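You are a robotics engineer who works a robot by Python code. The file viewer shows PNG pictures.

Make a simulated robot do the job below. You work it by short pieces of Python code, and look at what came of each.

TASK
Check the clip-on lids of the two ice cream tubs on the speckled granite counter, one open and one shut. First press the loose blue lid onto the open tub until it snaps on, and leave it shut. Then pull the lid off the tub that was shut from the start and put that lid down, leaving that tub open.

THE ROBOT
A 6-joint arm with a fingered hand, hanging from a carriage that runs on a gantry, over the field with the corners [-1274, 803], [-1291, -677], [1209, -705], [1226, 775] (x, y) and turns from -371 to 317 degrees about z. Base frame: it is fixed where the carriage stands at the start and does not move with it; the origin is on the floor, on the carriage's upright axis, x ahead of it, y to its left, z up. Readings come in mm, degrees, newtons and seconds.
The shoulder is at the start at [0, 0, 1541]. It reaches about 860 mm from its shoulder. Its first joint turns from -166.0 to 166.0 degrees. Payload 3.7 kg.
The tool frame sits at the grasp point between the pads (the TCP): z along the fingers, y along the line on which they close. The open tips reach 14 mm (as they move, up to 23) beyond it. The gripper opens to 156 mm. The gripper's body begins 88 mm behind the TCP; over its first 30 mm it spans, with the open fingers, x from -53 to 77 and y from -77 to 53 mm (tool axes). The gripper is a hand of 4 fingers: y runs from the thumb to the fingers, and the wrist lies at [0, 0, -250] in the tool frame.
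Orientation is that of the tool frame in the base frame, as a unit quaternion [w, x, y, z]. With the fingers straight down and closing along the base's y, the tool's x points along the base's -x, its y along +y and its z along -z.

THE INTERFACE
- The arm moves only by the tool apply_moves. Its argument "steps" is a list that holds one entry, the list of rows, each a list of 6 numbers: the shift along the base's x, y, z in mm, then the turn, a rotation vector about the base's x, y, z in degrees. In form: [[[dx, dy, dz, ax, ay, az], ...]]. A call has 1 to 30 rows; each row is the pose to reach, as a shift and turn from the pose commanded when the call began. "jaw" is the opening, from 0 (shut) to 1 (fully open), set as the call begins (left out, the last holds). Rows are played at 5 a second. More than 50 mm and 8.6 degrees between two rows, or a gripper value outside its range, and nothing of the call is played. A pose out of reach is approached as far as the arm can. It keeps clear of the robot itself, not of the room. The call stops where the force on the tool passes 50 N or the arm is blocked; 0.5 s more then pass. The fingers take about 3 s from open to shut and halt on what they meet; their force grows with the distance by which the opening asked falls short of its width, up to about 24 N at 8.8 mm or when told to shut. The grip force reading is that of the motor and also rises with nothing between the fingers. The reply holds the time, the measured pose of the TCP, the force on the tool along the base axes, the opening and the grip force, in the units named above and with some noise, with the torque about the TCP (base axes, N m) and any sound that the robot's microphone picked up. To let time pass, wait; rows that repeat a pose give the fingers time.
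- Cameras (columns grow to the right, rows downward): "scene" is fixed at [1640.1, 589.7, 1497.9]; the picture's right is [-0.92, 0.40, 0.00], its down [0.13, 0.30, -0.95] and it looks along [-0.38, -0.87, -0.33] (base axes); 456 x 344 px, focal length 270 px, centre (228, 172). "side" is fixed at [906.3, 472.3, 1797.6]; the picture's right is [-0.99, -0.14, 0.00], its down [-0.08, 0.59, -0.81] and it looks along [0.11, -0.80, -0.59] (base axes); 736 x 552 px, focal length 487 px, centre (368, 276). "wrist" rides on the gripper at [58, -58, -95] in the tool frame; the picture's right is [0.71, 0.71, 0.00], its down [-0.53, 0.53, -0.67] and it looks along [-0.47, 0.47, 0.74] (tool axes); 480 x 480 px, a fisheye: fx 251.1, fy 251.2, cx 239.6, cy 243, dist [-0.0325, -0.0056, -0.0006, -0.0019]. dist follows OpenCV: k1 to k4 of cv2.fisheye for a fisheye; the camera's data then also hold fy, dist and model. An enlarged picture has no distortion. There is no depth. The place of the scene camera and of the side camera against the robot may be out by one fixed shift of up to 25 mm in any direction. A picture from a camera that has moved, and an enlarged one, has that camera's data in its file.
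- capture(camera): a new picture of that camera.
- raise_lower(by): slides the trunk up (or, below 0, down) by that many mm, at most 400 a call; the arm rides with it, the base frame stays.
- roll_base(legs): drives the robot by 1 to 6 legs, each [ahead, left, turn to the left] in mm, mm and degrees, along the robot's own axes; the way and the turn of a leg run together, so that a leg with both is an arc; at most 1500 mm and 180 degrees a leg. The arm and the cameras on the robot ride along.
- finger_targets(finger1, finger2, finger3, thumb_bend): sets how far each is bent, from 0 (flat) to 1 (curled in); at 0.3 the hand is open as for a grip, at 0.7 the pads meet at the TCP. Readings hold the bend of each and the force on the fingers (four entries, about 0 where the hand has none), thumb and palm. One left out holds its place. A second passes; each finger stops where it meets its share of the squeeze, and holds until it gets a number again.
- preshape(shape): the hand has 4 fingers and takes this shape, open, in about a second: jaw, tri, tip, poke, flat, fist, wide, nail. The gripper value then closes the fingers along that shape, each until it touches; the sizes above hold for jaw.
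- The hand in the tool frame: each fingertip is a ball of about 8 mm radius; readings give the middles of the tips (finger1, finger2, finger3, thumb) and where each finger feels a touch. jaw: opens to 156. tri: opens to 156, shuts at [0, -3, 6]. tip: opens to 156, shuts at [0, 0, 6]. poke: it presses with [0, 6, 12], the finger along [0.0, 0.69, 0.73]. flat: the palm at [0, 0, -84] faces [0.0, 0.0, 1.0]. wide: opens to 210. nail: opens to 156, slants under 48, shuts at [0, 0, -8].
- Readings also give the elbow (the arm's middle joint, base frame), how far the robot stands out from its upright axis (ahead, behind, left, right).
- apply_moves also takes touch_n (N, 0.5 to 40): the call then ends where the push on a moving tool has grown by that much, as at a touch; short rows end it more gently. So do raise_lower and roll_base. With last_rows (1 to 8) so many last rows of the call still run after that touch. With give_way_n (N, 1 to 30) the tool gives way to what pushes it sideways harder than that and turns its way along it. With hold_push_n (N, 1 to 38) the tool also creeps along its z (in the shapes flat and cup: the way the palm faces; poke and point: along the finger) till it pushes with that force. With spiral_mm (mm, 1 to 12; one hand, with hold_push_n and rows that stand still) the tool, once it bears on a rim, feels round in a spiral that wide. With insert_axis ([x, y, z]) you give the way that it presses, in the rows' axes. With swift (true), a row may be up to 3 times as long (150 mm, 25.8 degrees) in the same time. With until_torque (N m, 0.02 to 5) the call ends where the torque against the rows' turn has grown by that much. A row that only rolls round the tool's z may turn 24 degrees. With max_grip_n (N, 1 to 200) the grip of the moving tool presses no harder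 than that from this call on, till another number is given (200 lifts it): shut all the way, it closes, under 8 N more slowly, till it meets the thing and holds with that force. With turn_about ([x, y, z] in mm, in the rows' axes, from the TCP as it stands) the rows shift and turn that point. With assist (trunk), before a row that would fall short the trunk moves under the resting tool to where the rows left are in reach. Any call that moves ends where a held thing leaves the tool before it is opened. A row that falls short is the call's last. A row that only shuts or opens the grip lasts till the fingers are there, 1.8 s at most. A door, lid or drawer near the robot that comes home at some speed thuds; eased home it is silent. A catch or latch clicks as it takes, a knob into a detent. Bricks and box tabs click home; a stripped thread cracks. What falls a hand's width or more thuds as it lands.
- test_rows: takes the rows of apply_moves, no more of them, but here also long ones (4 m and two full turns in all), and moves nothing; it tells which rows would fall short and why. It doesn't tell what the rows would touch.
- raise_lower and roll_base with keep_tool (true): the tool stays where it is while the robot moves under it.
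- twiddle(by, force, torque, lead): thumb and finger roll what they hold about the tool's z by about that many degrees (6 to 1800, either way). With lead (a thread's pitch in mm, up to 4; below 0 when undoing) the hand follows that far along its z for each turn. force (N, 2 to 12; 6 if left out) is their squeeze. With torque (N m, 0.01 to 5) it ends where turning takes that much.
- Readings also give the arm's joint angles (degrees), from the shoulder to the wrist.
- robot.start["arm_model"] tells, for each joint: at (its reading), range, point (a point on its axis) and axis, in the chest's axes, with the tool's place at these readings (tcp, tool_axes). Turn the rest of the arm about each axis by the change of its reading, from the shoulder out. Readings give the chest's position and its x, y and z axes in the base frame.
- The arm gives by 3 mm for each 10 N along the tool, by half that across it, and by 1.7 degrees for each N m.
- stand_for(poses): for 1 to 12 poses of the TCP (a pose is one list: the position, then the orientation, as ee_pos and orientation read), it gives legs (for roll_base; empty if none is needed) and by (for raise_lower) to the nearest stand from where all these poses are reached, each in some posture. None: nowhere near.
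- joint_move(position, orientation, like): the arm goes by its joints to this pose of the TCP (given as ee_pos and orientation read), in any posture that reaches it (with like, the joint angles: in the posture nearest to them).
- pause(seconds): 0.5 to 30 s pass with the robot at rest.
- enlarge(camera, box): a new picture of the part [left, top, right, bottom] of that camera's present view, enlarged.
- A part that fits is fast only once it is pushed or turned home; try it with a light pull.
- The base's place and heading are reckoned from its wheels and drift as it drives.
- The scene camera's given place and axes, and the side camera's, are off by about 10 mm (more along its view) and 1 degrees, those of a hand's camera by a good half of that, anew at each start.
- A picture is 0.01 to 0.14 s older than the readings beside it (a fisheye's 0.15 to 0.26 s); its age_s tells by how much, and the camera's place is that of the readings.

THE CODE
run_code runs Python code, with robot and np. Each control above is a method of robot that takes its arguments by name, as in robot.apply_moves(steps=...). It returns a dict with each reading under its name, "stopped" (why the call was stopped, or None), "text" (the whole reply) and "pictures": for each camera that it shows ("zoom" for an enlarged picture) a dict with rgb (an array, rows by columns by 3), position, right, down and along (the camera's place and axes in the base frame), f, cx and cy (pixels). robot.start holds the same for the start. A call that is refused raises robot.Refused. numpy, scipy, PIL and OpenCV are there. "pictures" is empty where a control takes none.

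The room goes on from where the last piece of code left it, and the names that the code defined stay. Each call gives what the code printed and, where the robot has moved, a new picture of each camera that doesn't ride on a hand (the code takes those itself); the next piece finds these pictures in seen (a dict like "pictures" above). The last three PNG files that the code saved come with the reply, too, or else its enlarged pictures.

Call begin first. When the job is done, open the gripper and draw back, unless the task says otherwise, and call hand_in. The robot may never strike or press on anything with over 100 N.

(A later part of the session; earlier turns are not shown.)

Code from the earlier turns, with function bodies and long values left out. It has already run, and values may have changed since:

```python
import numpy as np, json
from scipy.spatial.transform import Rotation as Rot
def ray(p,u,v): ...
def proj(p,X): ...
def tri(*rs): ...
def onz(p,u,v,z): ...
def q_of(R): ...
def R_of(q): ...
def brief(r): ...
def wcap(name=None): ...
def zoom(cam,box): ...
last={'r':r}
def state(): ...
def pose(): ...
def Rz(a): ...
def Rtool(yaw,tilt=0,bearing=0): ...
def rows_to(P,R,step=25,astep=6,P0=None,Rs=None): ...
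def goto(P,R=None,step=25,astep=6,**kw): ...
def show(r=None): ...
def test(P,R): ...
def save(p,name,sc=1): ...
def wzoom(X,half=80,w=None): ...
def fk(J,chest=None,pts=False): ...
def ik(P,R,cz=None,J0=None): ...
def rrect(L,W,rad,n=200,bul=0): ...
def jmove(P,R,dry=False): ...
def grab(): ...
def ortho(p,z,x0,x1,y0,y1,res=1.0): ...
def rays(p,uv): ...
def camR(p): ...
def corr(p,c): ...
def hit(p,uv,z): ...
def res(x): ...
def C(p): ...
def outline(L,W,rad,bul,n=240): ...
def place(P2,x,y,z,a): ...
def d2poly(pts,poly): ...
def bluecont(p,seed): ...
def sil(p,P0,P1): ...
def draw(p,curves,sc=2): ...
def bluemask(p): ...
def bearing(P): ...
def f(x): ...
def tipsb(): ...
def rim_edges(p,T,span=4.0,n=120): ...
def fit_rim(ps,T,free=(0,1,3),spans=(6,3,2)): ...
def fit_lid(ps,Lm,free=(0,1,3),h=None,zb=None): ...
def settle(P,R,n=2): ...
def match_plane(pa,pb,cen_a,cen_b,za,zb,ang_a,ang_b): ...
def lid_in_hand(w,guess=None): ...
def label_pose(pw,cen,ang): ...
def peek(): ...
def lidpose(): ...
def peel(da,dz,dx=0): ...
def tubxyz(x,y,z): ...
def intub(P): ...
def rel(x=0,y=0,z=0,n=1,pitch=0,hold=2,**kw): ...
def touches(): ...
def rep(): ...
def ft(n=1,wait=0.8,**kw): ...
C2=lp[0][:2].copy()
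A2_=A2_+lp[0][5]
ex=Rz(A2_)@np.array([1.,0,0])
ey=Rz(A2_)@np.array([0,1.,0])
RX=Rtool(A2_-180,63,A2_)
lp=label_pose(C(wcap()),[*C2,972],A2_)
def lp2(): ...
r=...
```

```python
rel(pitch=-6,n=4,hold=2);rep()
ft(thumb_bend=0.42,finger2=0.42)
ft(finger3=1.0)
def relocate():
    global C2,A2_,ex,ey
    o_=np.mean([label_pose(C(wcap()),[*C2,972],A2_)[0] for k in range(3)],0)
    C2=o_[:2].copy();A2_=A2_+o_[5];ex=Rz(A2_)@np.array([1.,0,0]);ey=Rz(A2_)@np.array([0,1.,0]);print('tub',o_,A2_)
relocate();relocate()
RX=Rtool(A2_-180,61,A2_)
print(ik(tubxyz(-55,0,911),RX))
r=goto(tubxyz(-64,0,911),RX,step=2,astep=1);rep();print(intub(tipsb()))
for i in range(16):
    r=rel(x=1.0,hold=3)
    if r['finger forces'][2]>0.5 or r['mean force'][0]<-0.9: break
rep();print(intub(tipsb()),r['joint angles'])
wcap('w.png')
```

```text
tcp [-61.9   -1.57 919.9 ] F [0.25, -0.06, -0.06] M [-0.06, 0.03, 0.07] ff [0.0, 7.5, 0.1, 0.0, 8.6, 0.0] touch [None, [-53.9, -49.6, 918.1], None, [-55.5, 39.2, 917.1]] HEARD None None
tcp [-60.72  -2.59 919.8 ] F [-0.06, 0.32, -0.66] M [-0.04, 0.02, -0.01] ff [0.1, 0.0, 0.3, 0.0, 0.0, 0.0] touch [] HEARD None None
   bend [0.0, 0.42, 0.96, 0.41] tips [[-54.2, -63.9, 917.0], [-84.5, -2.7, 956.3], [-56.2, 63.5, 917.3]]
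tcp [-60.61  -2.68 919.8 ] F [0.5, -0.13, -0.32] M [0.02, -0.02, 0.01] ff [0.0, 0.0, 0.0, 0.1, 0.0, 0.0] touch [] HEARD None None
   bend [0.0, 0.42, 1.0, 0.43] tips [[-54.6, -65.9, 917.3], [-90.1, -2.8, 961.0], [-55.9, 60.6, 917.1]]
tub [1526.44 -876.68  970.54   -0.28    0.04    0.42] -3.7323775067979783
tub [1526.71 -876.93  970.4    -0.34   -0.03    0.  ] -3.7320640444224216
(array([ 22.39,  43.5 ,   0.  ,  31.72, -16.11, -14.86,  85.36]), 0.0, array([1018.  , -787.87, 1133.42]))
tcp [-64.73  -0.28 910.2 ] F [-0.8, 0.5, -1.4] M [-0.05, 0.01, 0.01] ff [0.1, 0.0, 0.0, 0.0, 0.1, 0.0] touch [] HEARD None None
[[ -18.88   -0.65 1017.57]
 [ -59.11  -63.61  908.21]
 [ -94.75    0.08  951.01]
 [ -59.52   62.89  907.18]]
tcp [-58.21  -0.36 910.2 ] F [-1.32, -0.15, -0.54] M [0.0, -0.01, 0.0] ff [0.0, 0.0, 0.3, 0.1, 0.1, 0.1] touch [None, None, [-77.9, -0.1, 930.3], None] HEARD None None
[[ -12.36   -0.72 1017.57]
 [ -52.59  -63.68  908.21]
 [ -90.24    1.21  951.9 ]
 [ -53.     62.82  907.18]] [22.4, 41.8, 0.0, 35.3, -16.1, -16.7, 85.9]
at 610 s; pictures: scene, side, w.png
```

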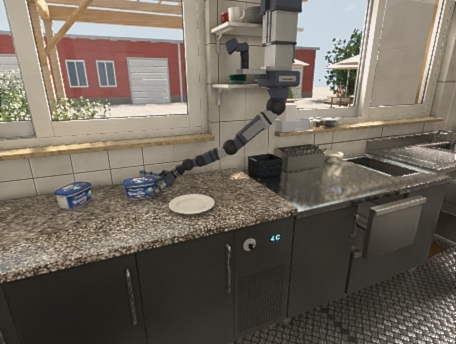

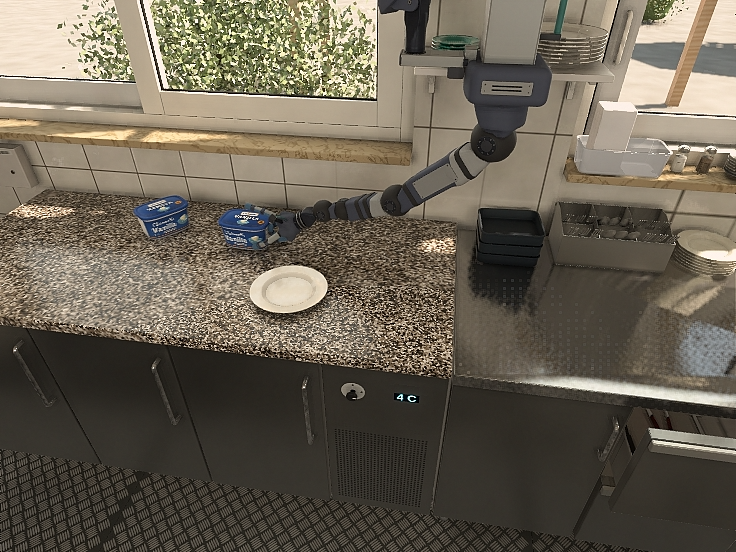

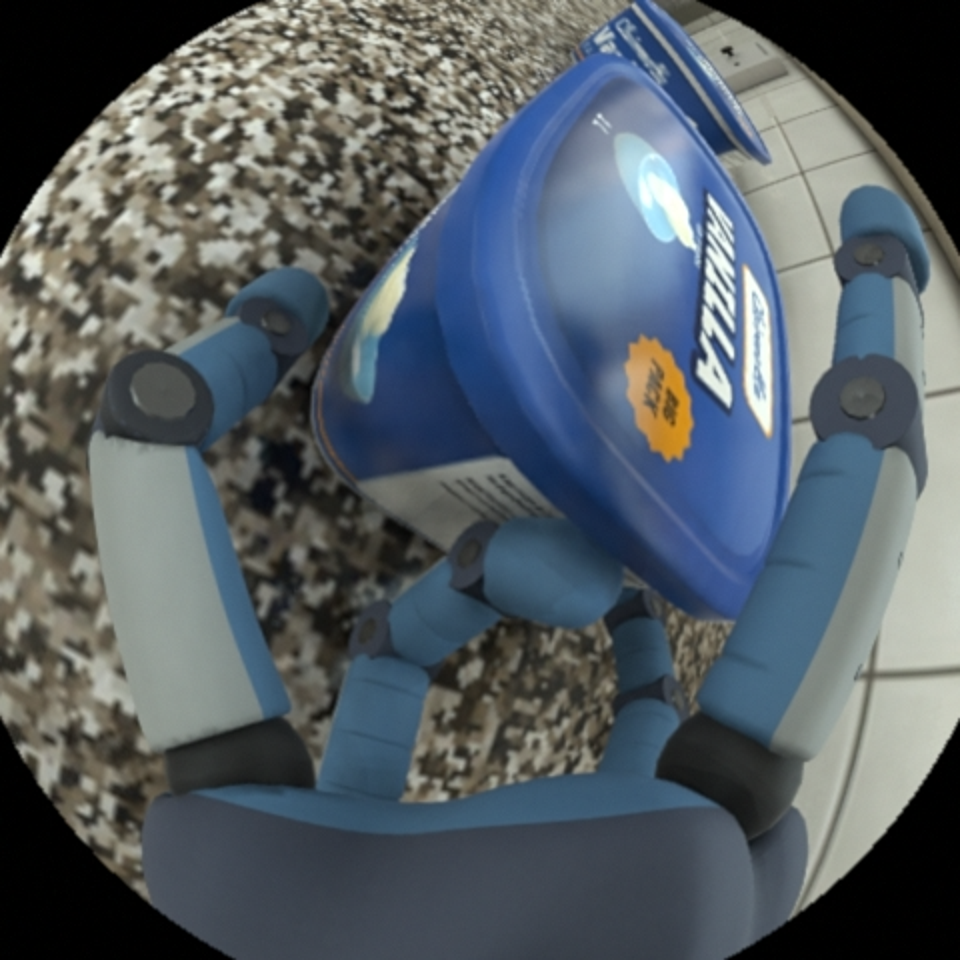

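```python
rel(x=-2.3,z=-2.5,pitch=5,n=4);rep();print(intub(tipsb()))
for i in range(5):
    r=rel(x=0.7,hold=3)
    if r['finger forces'][2]>0.5 or r['mean force'][0]<-0.9: break
rep()
rel(z=3.5,n=4);rep();print(intub(tipsb()))
ft(finger2=0.455,thumb_bend=0.45)
ft(finger2=0.475,thumb_bend=0.47)
ft(finger2=0.8,thumb_bend=0.8,wait=1.5)
print(lp2(),last['r']['grip_force'])
```

```text
tcp [-60.04   0.02 908.3 ] F [-0.43, -0.37, -0.3] M [0.02, -0.04, -0.02] ff [0.1, 0.1, 0.4, 0.0, 0.1, 0.1] touch [None, None, [-79.2, 0.4, 950.6], None] HEARD None None
[[  -5.05   -0.19 1011.29]
 [ -54.56  -63.3   905.89]
 [ -86.49    0.9   950.89]
 [ -55.17   63.2   904.78]]
tcp [-59.93  -0.17 907.8 ] F [-1.2, 0.1, -0.03] M [-0.01, -0.04, 0.01] ff [0.0, 0.0, 1.8, 0.1, 0.0, 0.1] touch [None, None, [-78.3, 0.3, 947.6], None] HEARD None None
tcp [-60.09  -0.68 910.5 ] F [0.07, 0.04, 0.18] M [-0.02, -0.02, -0.02] ff [0.0, 0.1, 0.0, 0.0, 0.1, 0.1] touch [] HEARD None None
[[  -5.11   -0.9  1013.49]
 [ -54.61  -64.    908.09]
 [ -86.68   -1.11  953.43]
 [ -55.22   62.5   906.98]]
tcp [-60.09  -0.78 910.4 ] F [0.08, 0.23, 0.23] M [-0.01, -0.01, 0.01] ff [0.1, 0.0, 0.0, 0.0, 0.1, 0.0] touch [] HEARD None None
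   bend [0.0, 0.45, 1.0, 0.45] tips [[-55.3, -57.8, 907.8], [-86.7, -1.2, 953.3], [-55.6, 56.0, 907.3]]
tcp [-60.45   0.2  910.6 ] F [-0.03, -0.3, 0.17] M [-0.01, -0.03, 0.0] ff [0.1, 0.1, 0.0, 0.0, 0.0, 0.0] touch [] HEARD None None
   bend [0.0, 0.46, 1.0, 0.47] tips [[-54.5, -54.9, 906.7], [-87.2, -0.1, 953.5], [-54.8, 52.8, 907.2]]
tcp [-59.87   0.43 910.7 ] F [-0.06, 2.14, 1.08] M [0.16, -0.01, 0.13] ff [0.0, 8.8, 0.1, 0.0, 11.1, 0.1] touch [None, [-53.1, -49.1, 907.6], None, [-49.9, 40.9, 905.3]] HEARD None None
   bend [0.0, 0.46, 1.0, 0.55] tips [[-53.6, -53.2, 907.0], [-86.5, -0.2, 953.6], [-52.2, 45.7, 905.5]]
[  3.74  -4.14 972.14  -0.28   0.07  -0.82] 9.8
at 621 s; pictures: scene, side
```

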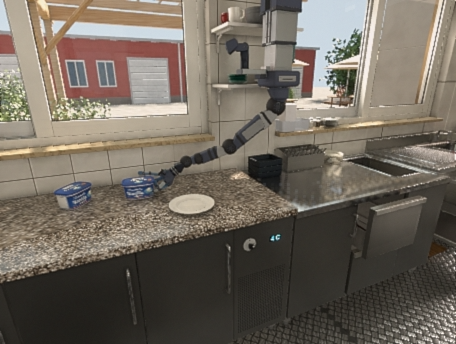

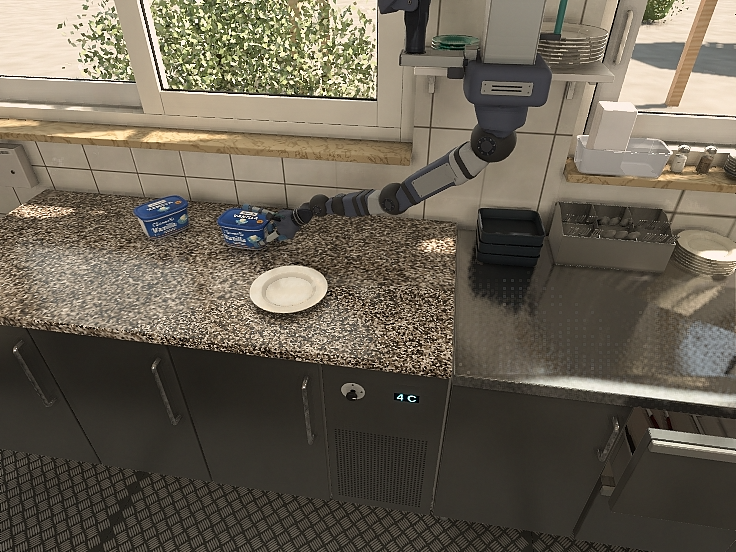

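```python
ft(finger2=0.8,wait=1.0);print(lp2())
ft(finger2=0.8,thumb_bend=0.8,wait=1.0);print(lp2())
```

```text
tcp [-59.95   0.13 910.7 ] F [-0.58, 1.62, 1.26] M [0.06, -0.03, 0.06] ff [0.1, 7.2, 0.0, 0.0, 8.8, 0.0] touch [None, [-52.0, -50.8, 906.4], None, [-49.8, 39.4, 904.7]] HEARD None None
   bend [0.0, 0.45, 1.0, 0.56] tips [[-53.4, -56.0, 905.9], [-86.5, -0.4, 953.6], [-51.1, 44.2, 905.2]]
[  4.42  -4.66 971.07  -0.32   0.15  -0.36]
tcp [-60.01   1.13 911.3 ] F [-2.2, 1.47, 2.98] M [0.23, -0.01, 0.18] ff [0.1, 7.9, 0.1, 0.0, 10.0, 0.1] touch [None, [-52.0, -51.4, 907.5], None, [-49.3, 38.8, 904.3]] HEARD None None
   bend [0.0, 0.45, 1.0, 0.6] tips [[-53.0, -56.3, 906.4], [-86.8, 0.3, 954.1], [-49.3, 45.3, 904.3]]
[  5.61  -6.76 972.28  -0.41   0.24  -1.33]
at 624 s; pictures: scene, side
```

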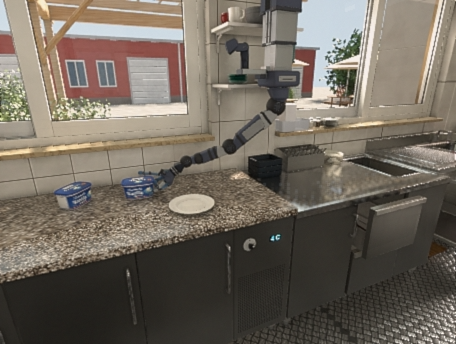

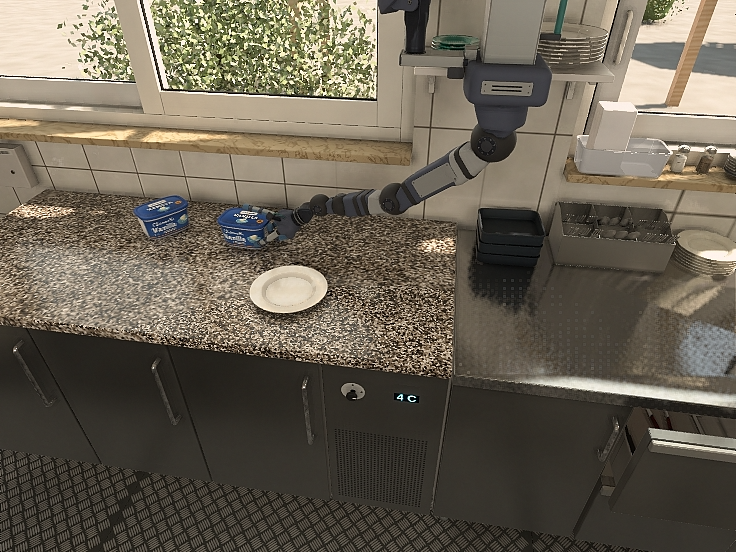

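```python
ft(thumb_bend=0.42,finger2=0.44)
ft(finger2=0.46)
relocate()
RX=Rtool(A2_-180,56,A2_)
r=goto(tubxyz(-62,0,908),RX,step=2,astep=1);rep();print(intub(tipsb()))
for i in range(10):
    r=rel(x=0.8,hold=3)
    if r['finger forces'][2]>0.5 or r['mean force'][0]<-0.9: break
rep()
rel(z=3.0,n=3);rep()
for tb in (0.46,0.49,0.52,0.56):
    r=ft(thumb_bend=tb);print(lp2())
    if r['finger forces'][1]>15: break
```

```text
tcp [-59.38  -0.94 911.2 ] F [-0.18, -0.3, -0.11] M [0.01, -0.01, 0.0] ff [0.0, 0.4, 0.0, 0.0, 0.1, 0.1] touch [] HEARD None None
   bend [0.0, 0.44, 1.0, 0.37] tips [[-52.8, -58.9, 906.5], [-86.0, -1.3, 954.1], [-53.0, 76.9, 907.7]]
tcp [-59.39  -0.74 911.2 ] F [-0.19, 0.18, -0.17] M [0.01, -0.02, -0.02] ff [0.0, 0.0, 0.1, 0.1, 0.0, 0.0] touch [] HEARD None None
   bend [0.0, 0.46, 1.0, 0.42] tips [[-54.1, -55.8, 907.5], [-86.0, -1.1, 954.1], [-52.8, 65.9, 907.2]]
tub [1532.07 -881.96  971.81   -0.55    0.1    -2.81] -6.544756757292297
tcp [-61.69   1.94 909.3 ] F [-0.9, 0.4, 0.0] M [-0.05, 0.02, 0.01] ff [0.0, 0.0, 0.0, 0.0, 0.0, 0.0] touch [] HEARD None None
[[  -6.81    2.23 1012.35]
 [ -55.79  -53.04  905.61]
 [ -88.32    1.34  952.2 ]
 [ -56.65   65.15  905.29]]
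tcp [-59.05   0.83 908.2 ] F [-0.91, 0.07, -0.42] M [0.01, -0.02, 0.01] ff [0.0, 0.0, 0.9, 0.0, 0.0, 0.0] touch [None, None, [-78.8, -0.2, 951.7], None] HEARD None None
tcp [-60.14   0.71 912.2 ] F [-0.06, -0.01, -0.02] M [0.02, -0.01, -0.01] ff [0.0, 0.0, 0.1, 0.1, 0.1, 0.0] touch [] HEARD None None
tcp [-60.24   0.7  912.  ] F [0.14, 0.18, -0.06] M [0.04, 0.03, 0.0] ff [0.1, 0.0, 0.1, 0.1, 0.0, 0.0] touch [] HEARD None None
   bend [0.0, 0.46, 1.0, 0.46] tips [[-54.3, -54.3, 908.3], [-87.6, 0.6, 954.8], [-54.4, 56.1, 908.5]]
[  0.96   0.13 972.66  -0.36  -0.04   0.1 ]
tcp [-58.78   1.16 912.8 ] F [-0.47, -0.25, -0.04] M [-0.01, -0.03, 0.01] ff [0.0, 0.3, 0.1, 0.1, 1.1, 0.0] touch [None, None, None, [-53.8, 40.9, 910.4]] HEARD None None
   bend [0.0, 0.44, 1.0, 0.48] tips [[-51.2, -57.4, 911.6], [-86.1, 1.0, 955.6], [-55.7, 48.2, 910.4]]
[  2.25  -1.33 971.38  -0.41   0.11  -0.29]
tcp [-60.47   0.97 913.9 ] F [-0.4, 0.08, 0.0] M [0.1, 0.02, 0.03] ff [0.0, 5.4, 0.0, 0.0, 5.5, 0.0] touch [None, [-53.6, -53.3, 911.5], None, [-54.5, 35.7, 910.5]] HEARD None None
   bend [0.0, 0.43, 1.0, 0.53] tips [[-54.3, -58.6, 910.3], [-87.8, 0.6, 956.7], [-55.5, 40.4, 910.5]]
[  8.9   -7.34 972.08  -0.19   1.04   3.34]
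tcp [-59.52   0.58 911.8 ] F [0.14, 0.4, 0.12] M [-0.03, 0.02, 0.07] ff [0.0, 11.4, 0.0, 0.0, 12.1, 0.1] touch [None, [-53.7, -60.4, 908.0], None, [-51.9, 27.3, 907.6]] HEARD None None
   bend [0.0, 0.4, 1.0, 0.58] tips [[-55.2, -66.9, 908.1], [-86.8, 0.4, 954.6], [-53.7, 32.3, 908.3]]
[  4.96 -12.   974.32   0.23   0.78   2.  ]
at 642 s; pictures: scene, side
```

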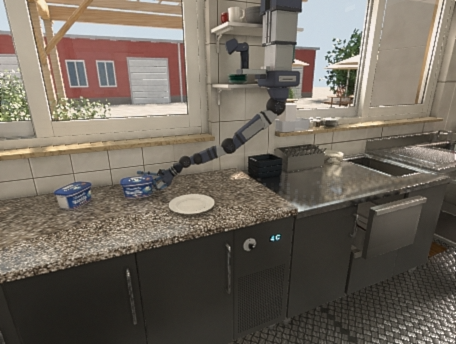

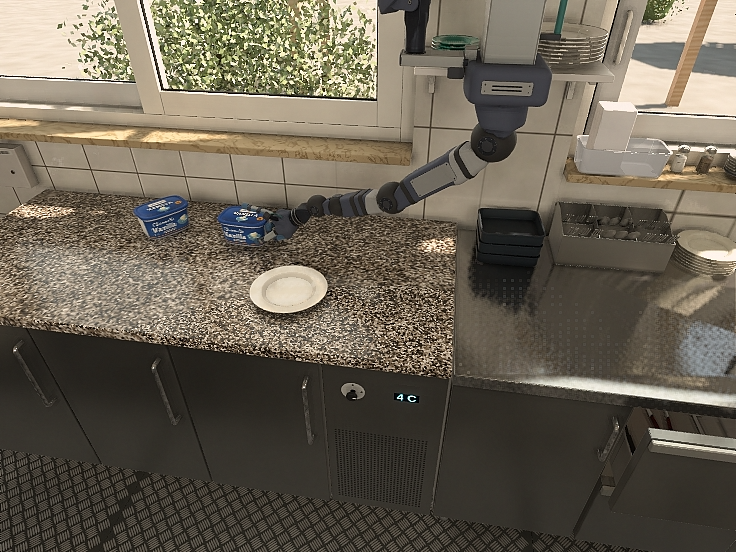

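```python
ft(finger3=0.975)
def pivot(a,dz=0,dx=0):
    p,R=pose();h=tipsb()[2];v=p-h
    v2=Rot.from_rotvec(ey*np.radians(a)).as_matrix()@v-v
    r=rel(x=float(v2@ex)+dx,z=float(v2[2])+dz,pitch=a,n=2,hold=3);rep();print('    ',lp2(),intub(tipsb())[2]);return r
for i in range(7):
    r=pivot(1.5,dz=0.6,dx=0.6)
    if r.get('heard') or r['stopped']: break
peek()
```

```text
tcp [-59.47   0.99 911.7 ] F [-0.04, 1.37, -0.02] M [0.08, 0.02, 0.15] ff [0.0, 6.3, 0.0, 0.1, 8.3, 0.0] touch [None, [-54.4, -52.9, 907.0], None, [-53.9, 34.7, 909.2]] HEARD None None
   bend [0.0, 0.44, 0.97, 0.54] tips [[-54.3, -59.0, 906.9], [-81.8, 0.3, 951.9], [-54.6, 40.9, 909.0]]
tcp [-60.28   0.19 913.1 ] F [0.51, 0.29, 0.02] M [0.12, -0.01, 0.01] ff [0.0, 7.0, 0.1, 0.1, 6.6, 0.1] touch [None, [-54.5, -54.2, 909.0], None, [-54.0, 33.6, 910.1]] HEARD None None
     [  8.39 -10.58 971.63  -0.37  -0.    -0.05] [-81.6   -0.22 953.88]
tcp [-59.55   1.68 912.4 ] F [0.69, -0.78, 0.17] M [0.08, -0.01, 0.01] ff [0.1, 7.4, 0.0, 0.0, 6.1, 0.0] touch [None, [-53.3, -53.4, 908.4], None, [-54.1, 34.9, 909.6]] HEARD None None
     [  8.79  -9.64 972.21  -0.28   0.08  -0.29] [-79.95   1.32 953.65]
tcp [-60.36   1.79 912.1 ] F [1.28, -0.88, 0.58] M [0.05, 0.01, 0.02] ff [0.0, 6.8, 0.1, 0.1, 6.0, 0.1] touch [None, [-53.6, -52.9, 908.3], None, [-54.2, 34.8, 909.3]] HEARD None None
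     [  8.97  -9.43 972.12  -0.41   0.15  -0.39] [-79.64   1.22 953.88]
tcp [-61.85   1.62 911.9 ] F [0.34, 0.82, 0.19] M [0.04, -0.03, 0.08] ff [0.1, 5.1, 0.6, 0.0, 6.1, 0.0] touch [None, [-54.9, -51.8, 908.2], [-72.4, -5.3, 959.9], [-55.8, 34.4, 909.1]] HEARD None None
     [  7.38  -9.59 972.23  -0.35   0.13  -0.64] [-79.05   0.82 953.29]
tcp [-62.62   0.42 911.3 ] F [-0.99, 0.11, -1.08] M [0.04, 0.01, 0.0] ff [0.0, 1.5, 0.0, 0.0, 1.0, 0.0] touch [None, [-54.1, -44.9, 909.9], None, [-53.1, 29.4, 908.3]] HEARD None None
     [ 14.26  -7.76 970.18  -0.5   -0.02  -5.55] [-79.44   0.59 953.32]
tcp [-63.17   0.76 913.3 ] F [-0.71, -0.14, -0.51] M [0.02, -0.03, 0.0] ff [0.0, 0.9, 0.0, 0.0, 0.6, 0.1] touch [None, [-54.1, -44.3, 909.9], None, [-54.0, 27.5, 911.6]] HEARD None None
     [ 13.52  -7.75 971.48  -0.58   0.06  -5.8 ] [-78.88   0.81 955.74]
tcp [-63.59   0.92 912.1 ] F [-0.5, -0.12, -0.92] M [-0.01, -0.03, -0.01] ff [0.1, 0.9, 0.0, 0.0, 0.3, 0.0] touch [None, [-53.9, -44.2, 910.2], None, [-54.9, 28.0, 910.2]] HEARD None stopped in row 4: the held thing left the tool; the commanded pose is now the measured one
     [ 12.82  -6.91 971.54  -0.54   0.03  -6.13] [-78.15   0.93 954.95]
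at 652 s; pictures: scene, side, z2.png, z1.png
```

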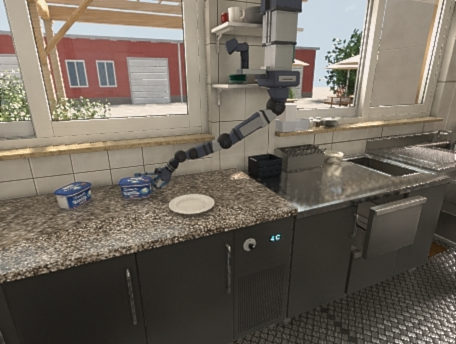

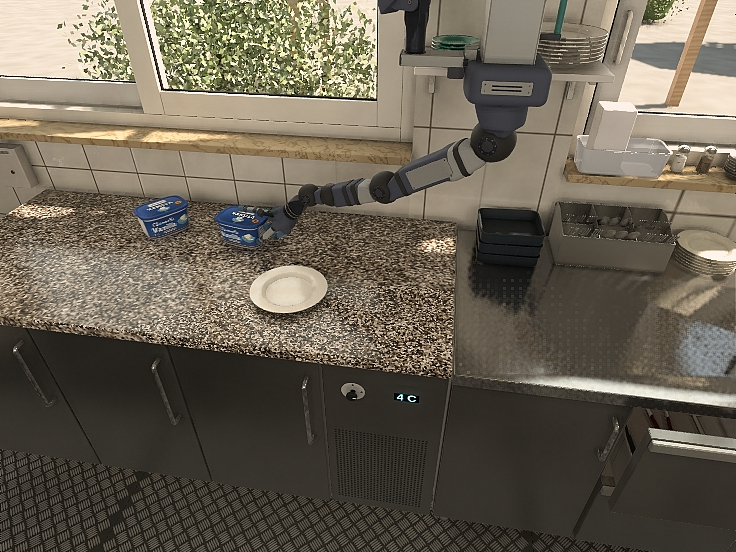

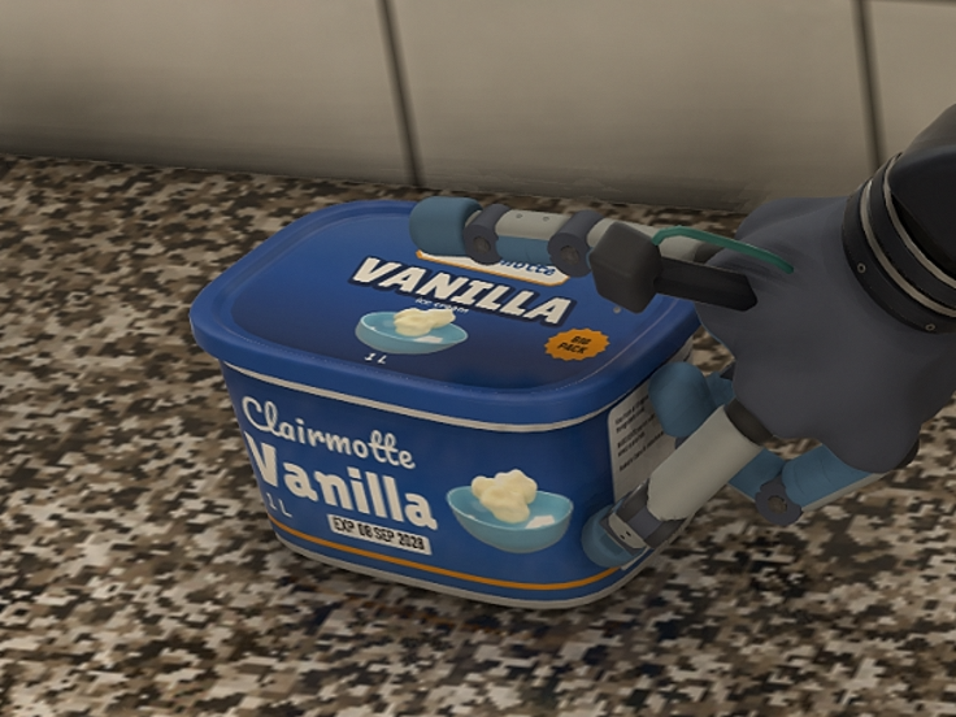

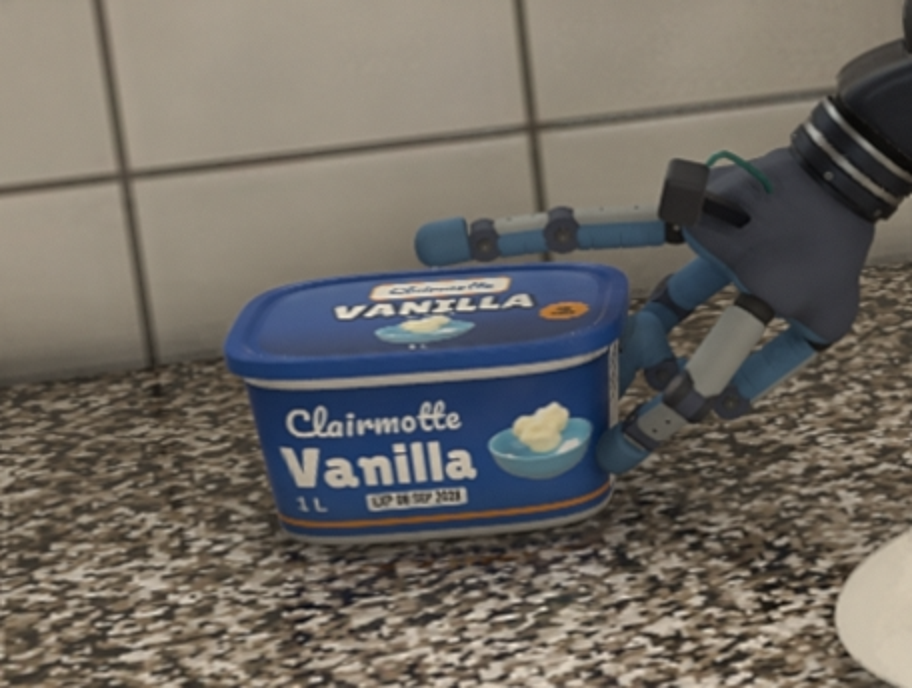

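```python
ft(thumb_bend=0.42,finger2=0.42)
rel(x=-45,z=6,n=9);rep()
r=robot.raise_lower(by=150);last['r']=r
r=robot.preshape(shape='wide');r=robot.apply_moves(steps=[[[0]*6]*10],jaw=1.0);last['r']=r;print(r['fingertips'])
C2=C2+13*ex[:2]-7.5*ey[:2];A2_-=6
relocate();relocate()
def Rdiag(alpha):
    zt=ex*np.cos(np.radians(alpha))-np.array([0,0,1.])*np.sin(np.radians(alpha));u=np.cross(zt,ey)
    return np.c_[(u-ey)/2**.5,(-u-ey)/2**.5,zt]
RD=Rdiag(0);print(np.linalg.det(RD))
r=robot.roll_base(legs=[[55,0,0]]);last['r']=r;print(r['chest position'])
for cz in (1300,1340): print(cz,ik(tubxyz(-30,0,1002),RD,cz),ik(tubxyz(-110,0,1002),RD,cz))
```

```text
tcp [-63.42   1.24 912.  ] F [-0.28, 0.14, 0.05] M [-0.04, 0.03, -0.02] ff [0.0, 0.1, 0.1, 0.1, 0.0, 0.0] touch [] HEARD None None
   bend [0.0, 0.42, 0.97, 0.44] tips [[-58.7, -61.9, 906.6], [-78.0, 1.3, 954.9], [-59.2, 63.9, 908.7]]
tcp [-108.31    1.22  917.9 ] F [-0.35, -0.35, -0.1] M [-0.01, 0.01, -0.02] ff [0.0, 0.0, 0.0, 0.0, 0.0, 0.1] touch [] HEARD None None
[[112.4, -0.1, -10.8], [0.4, 113.5, -12.5], [-113.2, -1.1, -11.2], [0.5, -113.7, -13.6]]
tub [1544.68 -889.87  972.65   -0.37    0.07   -0.36] -12.899793999572305
tub [1544.85 -890.    972.41   -0.35   -0.12    0.  ] -12.89955040233661
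0.9999999999999996
[831.1, -692.4, 1503.9]
1300 (array([ 18.63,  28.65,   0.  ,  65.25,  -4.95,  -3.89, 135.34]), 0.0, array([1015.34, -751.72, 1019.04])) (array([ 19.94,  13.68,   0.  ,  88.89,  -6.4 , -12.51, 136.39]), 0.0, array([ 939.19, -729.98,  978.59]))
1340 (array([ 18.63,  30.02,   0.  ,  54.18,  -4.97,   5.77, 134.5 ]), 0.0, array([1021.69, -753.77, 1063.76])) (array([ 19.91,  13.58,   0.  ,  80.45,  -6.24,  -4.02, 135.44]), 0.0, array([ 938.69, -729.74, 1018.39]))
at 663 s; pictures: scene, side
```

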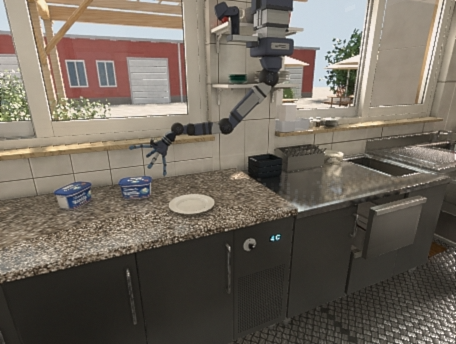

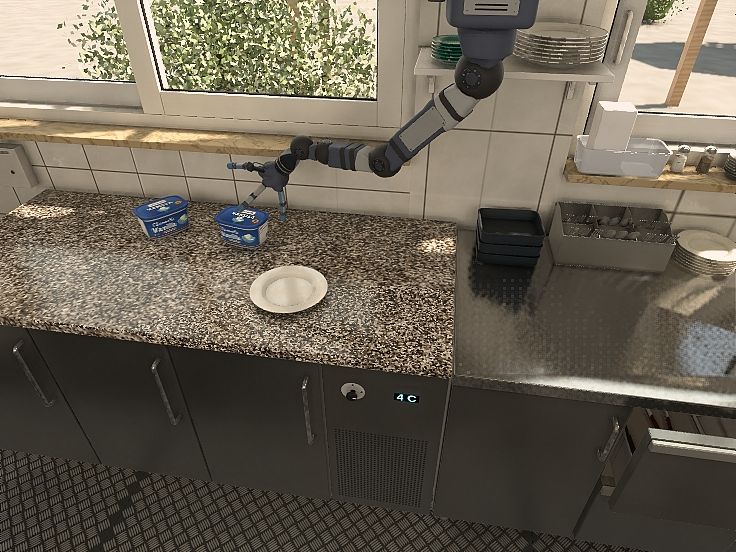

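```python
cz=last['r']['chest position'][2]
r=goto(tubxyz(-100,0,1000+cz-1340),RD,step=10,astep=4);show()
r=robot.apply_moves(steps=[[[0]*6]*6],jaw=0.88);last['r']=r;print(r['fingertips'])
r=robot.raise_lower(by=1340-cz+30);last['r']=r;show()
r=robot.raise_lower(by=-30,touch_n=2);last['r']=r;show();print(intub(tipsb()))
relocate()
wcap('w.png');peek()
```

```text
pos [1445.6, -866.1, 1164.0] F [0.6, 0.2, 0.7] M [0.0, 0.0, 0.0] w 209.4 gf 0.1 ff [0.1, 0.0, 0.1, 0.0, 0.1, 0.1] elbow [947.6, -733.8, 1188.0] J [20.0, 15.2, 0.0, 77.6, -6.6, -2.7, 135.2] stop None
    ["joints allow a turn about the tool's z of: [30.0, -300.0]"]
[[99.6, -0.1, -2.1], [-0.3, 99.9, -3.7], [-100.1, 0.1, -2.5], [-0.4, -101.0, -2.7]]
pos [1446.8, -867.5, 1030.3] F [-0.8, 0.3, -0.3] M [0.0, -0.03, 0.01] w 185.8 gf 0.0 ff [0.0, 0.0, 0.0, 0.0, 0.1, 0.0] elbow [947.4, -732.9, 1049.7] J [20.0, 15.2, 0.0, 77.5, -6.6, -2.7, 135.2] stop None
pos [1446.2, -865.9, 1000.2] F [0.4, 0.9, 0.7] M [0.0, 0.0, -0.06] w 185.8 gf 0.1 ff [0.0, 0.0, 0.0, 0.0, 0.0, 0.0] elbow [947.5, -734.4, 1023.5] J [20.0, 15.2, 0.0, 77.3, -6.7, -2.5, 135.1] stop None
[[-103.18  -68.47 1071.13]
 [-104.98  -69.41  929.78]
 [-104.51   71.73  928.93]
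 [-104.5    73.58 1070.9 ]]
tub [1541.86 -891.83  972.13   -0.32    0.08   -0.06] -12.962909913601296
at 674 s; pictures: scene, side, w.png, z2.png, z1.png
```

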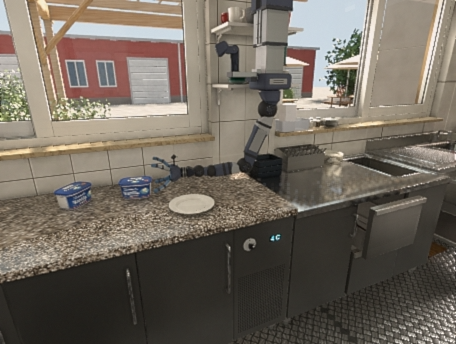

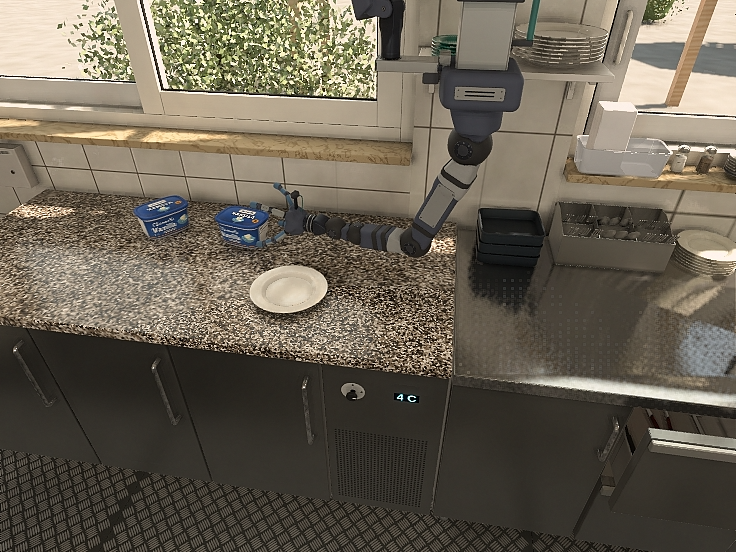

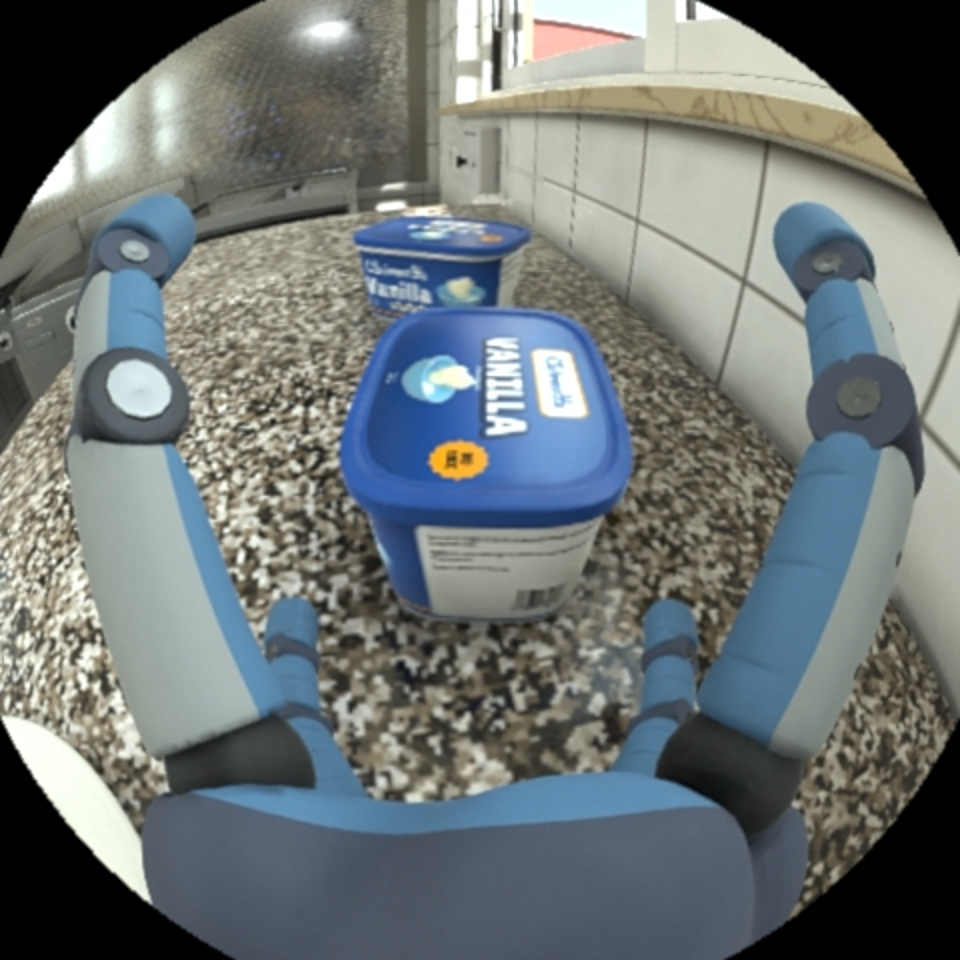

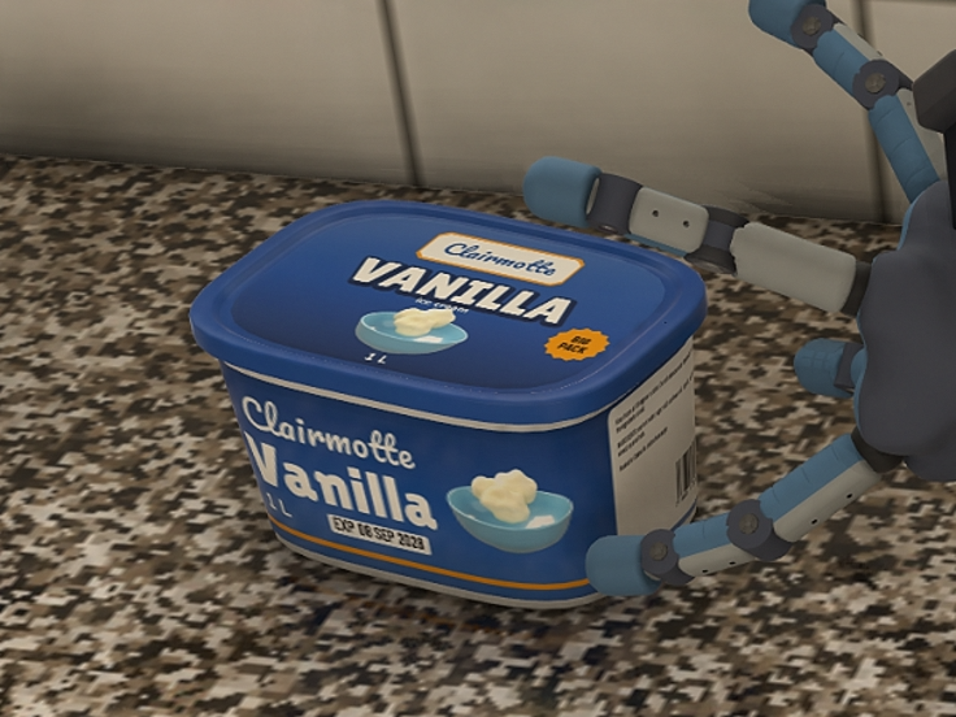

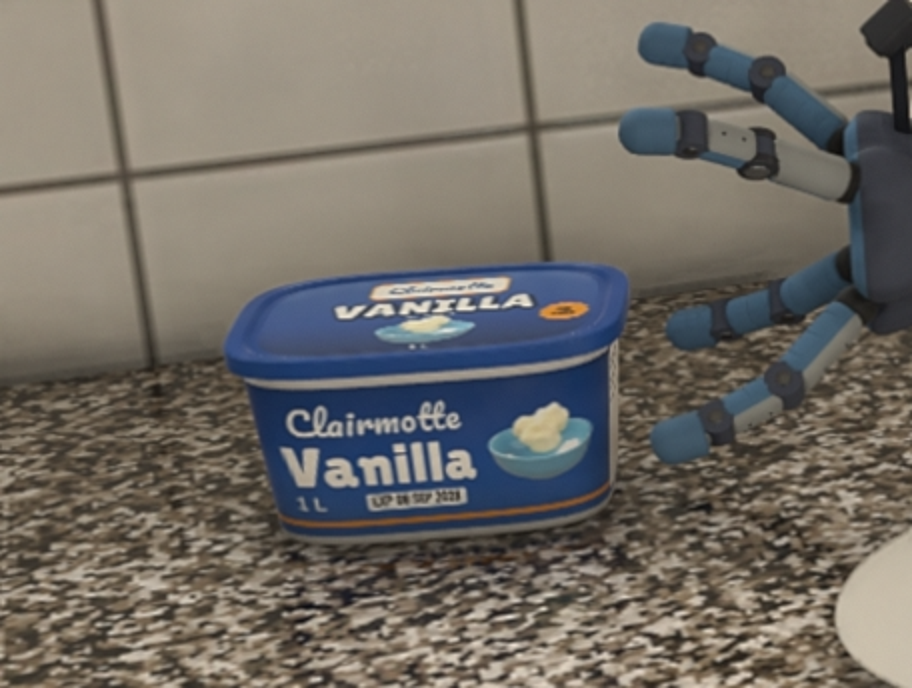

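```python
r=robot.pause(seconds=0.5)
print(r['text'])
import inspect
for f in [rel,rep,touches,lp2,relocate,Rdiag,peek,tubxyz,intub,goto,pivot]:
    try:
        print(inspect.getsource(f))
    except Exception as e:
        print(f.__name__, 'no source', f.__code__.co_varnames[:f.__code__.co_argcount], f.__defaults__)
peek()
w=wcap('w')
```

```text
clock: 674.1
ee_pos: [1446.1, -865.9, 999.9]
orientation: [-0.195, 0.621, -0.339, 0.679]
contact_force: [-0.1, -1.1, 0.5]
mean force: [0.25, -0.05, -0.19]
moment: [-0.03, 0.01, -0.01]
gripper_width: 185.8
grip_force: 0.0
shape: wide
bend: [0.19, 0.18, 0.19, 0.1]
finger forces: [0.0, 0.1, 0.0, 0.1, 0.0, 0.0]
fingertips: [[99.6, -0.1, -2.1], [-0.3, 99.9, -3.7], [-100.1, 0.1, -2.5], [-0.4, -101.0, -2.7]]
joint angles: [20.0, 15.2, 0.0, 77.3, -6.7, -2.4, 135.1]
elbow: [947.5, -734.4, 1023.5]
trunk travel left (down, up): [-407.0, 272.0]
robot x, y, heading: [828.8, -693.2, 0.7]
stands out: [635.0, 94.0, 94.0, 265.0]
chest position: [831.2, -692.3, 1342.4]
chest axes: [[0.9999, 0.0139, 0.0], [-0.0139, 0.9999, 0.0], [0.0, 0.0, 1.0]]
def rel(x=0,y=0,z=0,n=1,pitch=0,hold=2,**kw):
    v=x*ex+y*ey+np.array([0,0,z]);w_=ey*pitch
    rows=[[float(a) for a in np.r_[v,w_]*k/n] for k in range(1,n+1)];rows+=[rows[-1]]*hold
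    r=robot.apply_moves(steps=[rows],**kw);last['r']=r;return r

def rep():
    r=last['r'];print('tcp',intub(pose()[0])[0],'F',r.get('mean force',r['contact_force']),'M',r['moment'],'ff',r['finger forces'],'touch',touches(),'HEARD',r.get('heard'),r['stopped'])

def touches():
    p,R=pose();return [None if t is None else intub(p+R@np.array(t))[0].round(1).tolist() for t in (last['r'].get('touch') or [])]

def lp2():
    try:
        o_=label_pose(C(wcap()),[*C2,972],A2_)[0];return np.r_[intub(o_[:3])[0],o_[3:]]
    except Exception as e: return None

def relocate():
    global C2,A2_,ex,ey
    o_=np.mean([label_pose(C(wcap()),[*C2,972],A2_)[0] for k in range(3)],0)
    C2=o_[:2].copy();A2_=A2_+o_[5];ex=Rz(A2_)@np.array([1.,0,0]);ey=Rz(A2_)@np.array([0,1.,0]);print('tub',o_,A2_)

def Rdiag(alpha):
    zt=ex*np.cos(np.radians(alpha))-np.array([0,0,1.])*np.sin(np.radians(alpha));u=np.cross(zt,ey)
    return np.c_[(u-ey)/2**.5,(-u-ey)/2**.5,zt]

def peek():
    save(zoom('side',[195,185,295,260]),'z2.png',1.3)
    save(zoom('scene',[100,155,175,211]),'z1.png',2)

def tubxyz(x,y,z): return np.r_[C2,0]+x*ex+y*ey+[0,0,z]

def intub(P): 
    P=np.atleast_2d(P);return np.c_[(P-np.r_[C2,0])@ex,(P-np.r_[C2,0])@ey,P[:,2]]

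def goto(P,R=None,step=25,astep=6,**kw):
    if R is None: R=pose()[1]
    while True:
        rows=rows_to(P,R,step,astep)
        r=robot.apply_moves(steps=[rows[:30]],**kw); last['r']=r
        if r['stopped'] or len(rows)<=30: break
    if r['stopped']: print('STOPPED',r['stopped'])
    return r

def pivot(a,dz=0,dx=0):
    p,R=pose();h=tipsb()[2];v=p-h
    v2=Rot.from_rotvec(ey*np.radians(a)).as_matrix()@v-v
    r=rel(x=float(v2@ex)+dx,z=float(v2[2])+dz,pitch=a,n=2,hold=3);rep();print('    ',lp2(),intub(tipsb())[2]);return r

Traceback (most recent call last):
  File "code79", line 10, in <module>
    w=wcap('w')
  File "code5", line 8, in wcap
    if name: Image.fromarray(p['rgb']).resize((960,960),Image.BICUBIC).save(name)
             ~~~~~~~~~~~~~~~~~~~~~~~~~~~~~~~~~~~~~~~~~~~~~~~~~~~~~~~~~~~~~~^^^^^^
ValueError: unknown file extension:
at 674 s; pictures: scene, side, z2.png, z1.png
```

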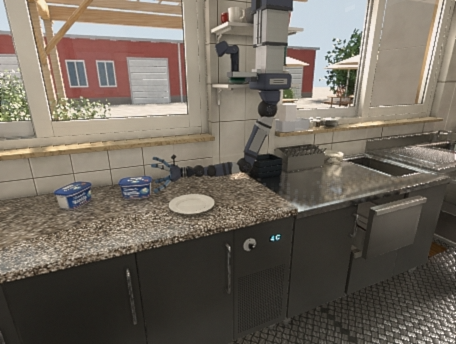

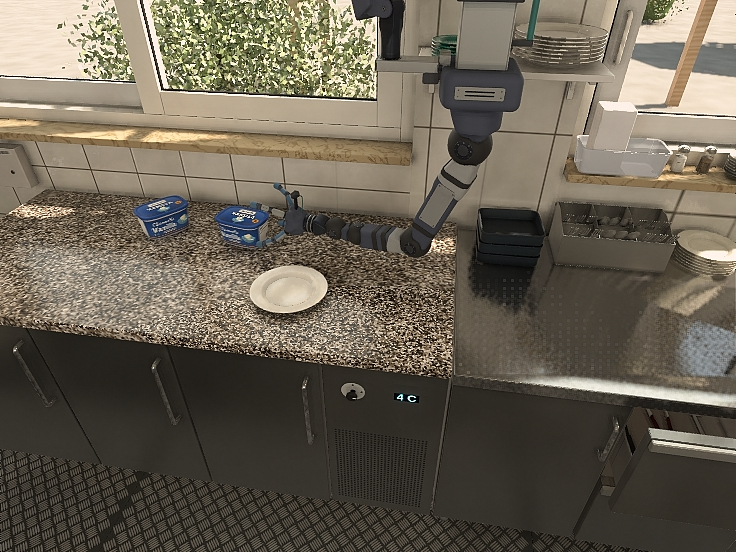

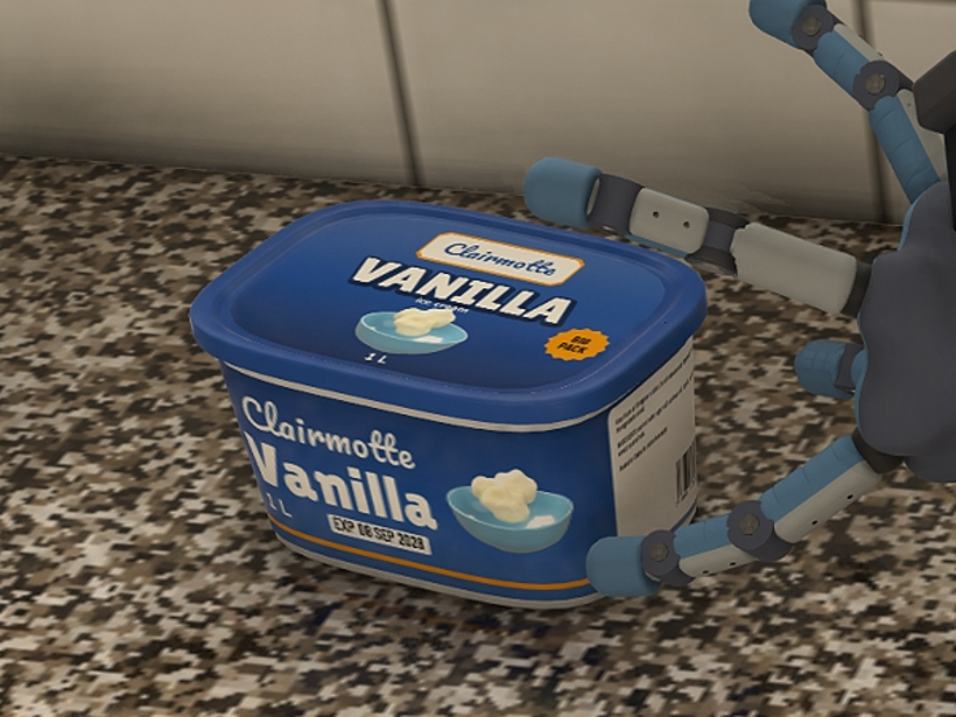

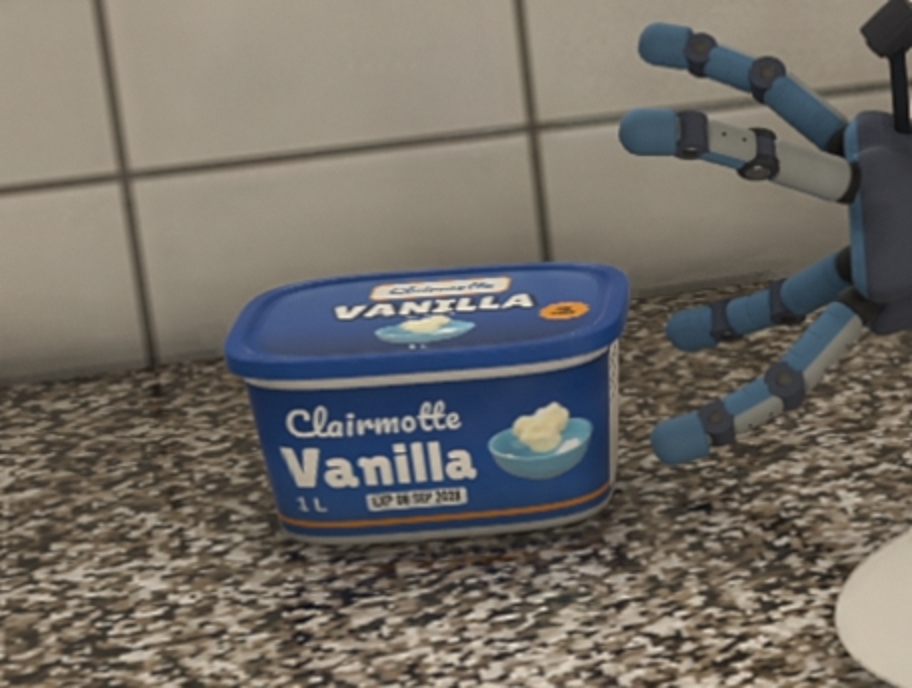

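```python
w=wcap('w.png')
try:
    relocate()
except Exception as e: print('reloc fail',e)
print(C2,A2_)
state()
print(intub(pose()[0]),intub(tipsb()))
RD=Rdiag(0)
print(np.degrees(Rot.from_matrix(RD@pose()[1].T).as_rotvec()))
```

```text
tub [1542.12 -891.81  972.83   -0.33    0.06    0.06] -12.907113617951635
[1542.12 -891.81] -12.907113617951635
[[ -99.38    3.81 1000.  ]] [[-101.01  -66.13 1070.93]
 [-102.81  -67.06  929.58]
 [-102.35   74.08  928.73]
 [-102.35   75.93 1070.7 ]]
[ 0.32 -0.16 -0.3 ]
at 675 s; pictures: scene, side, w.png
```

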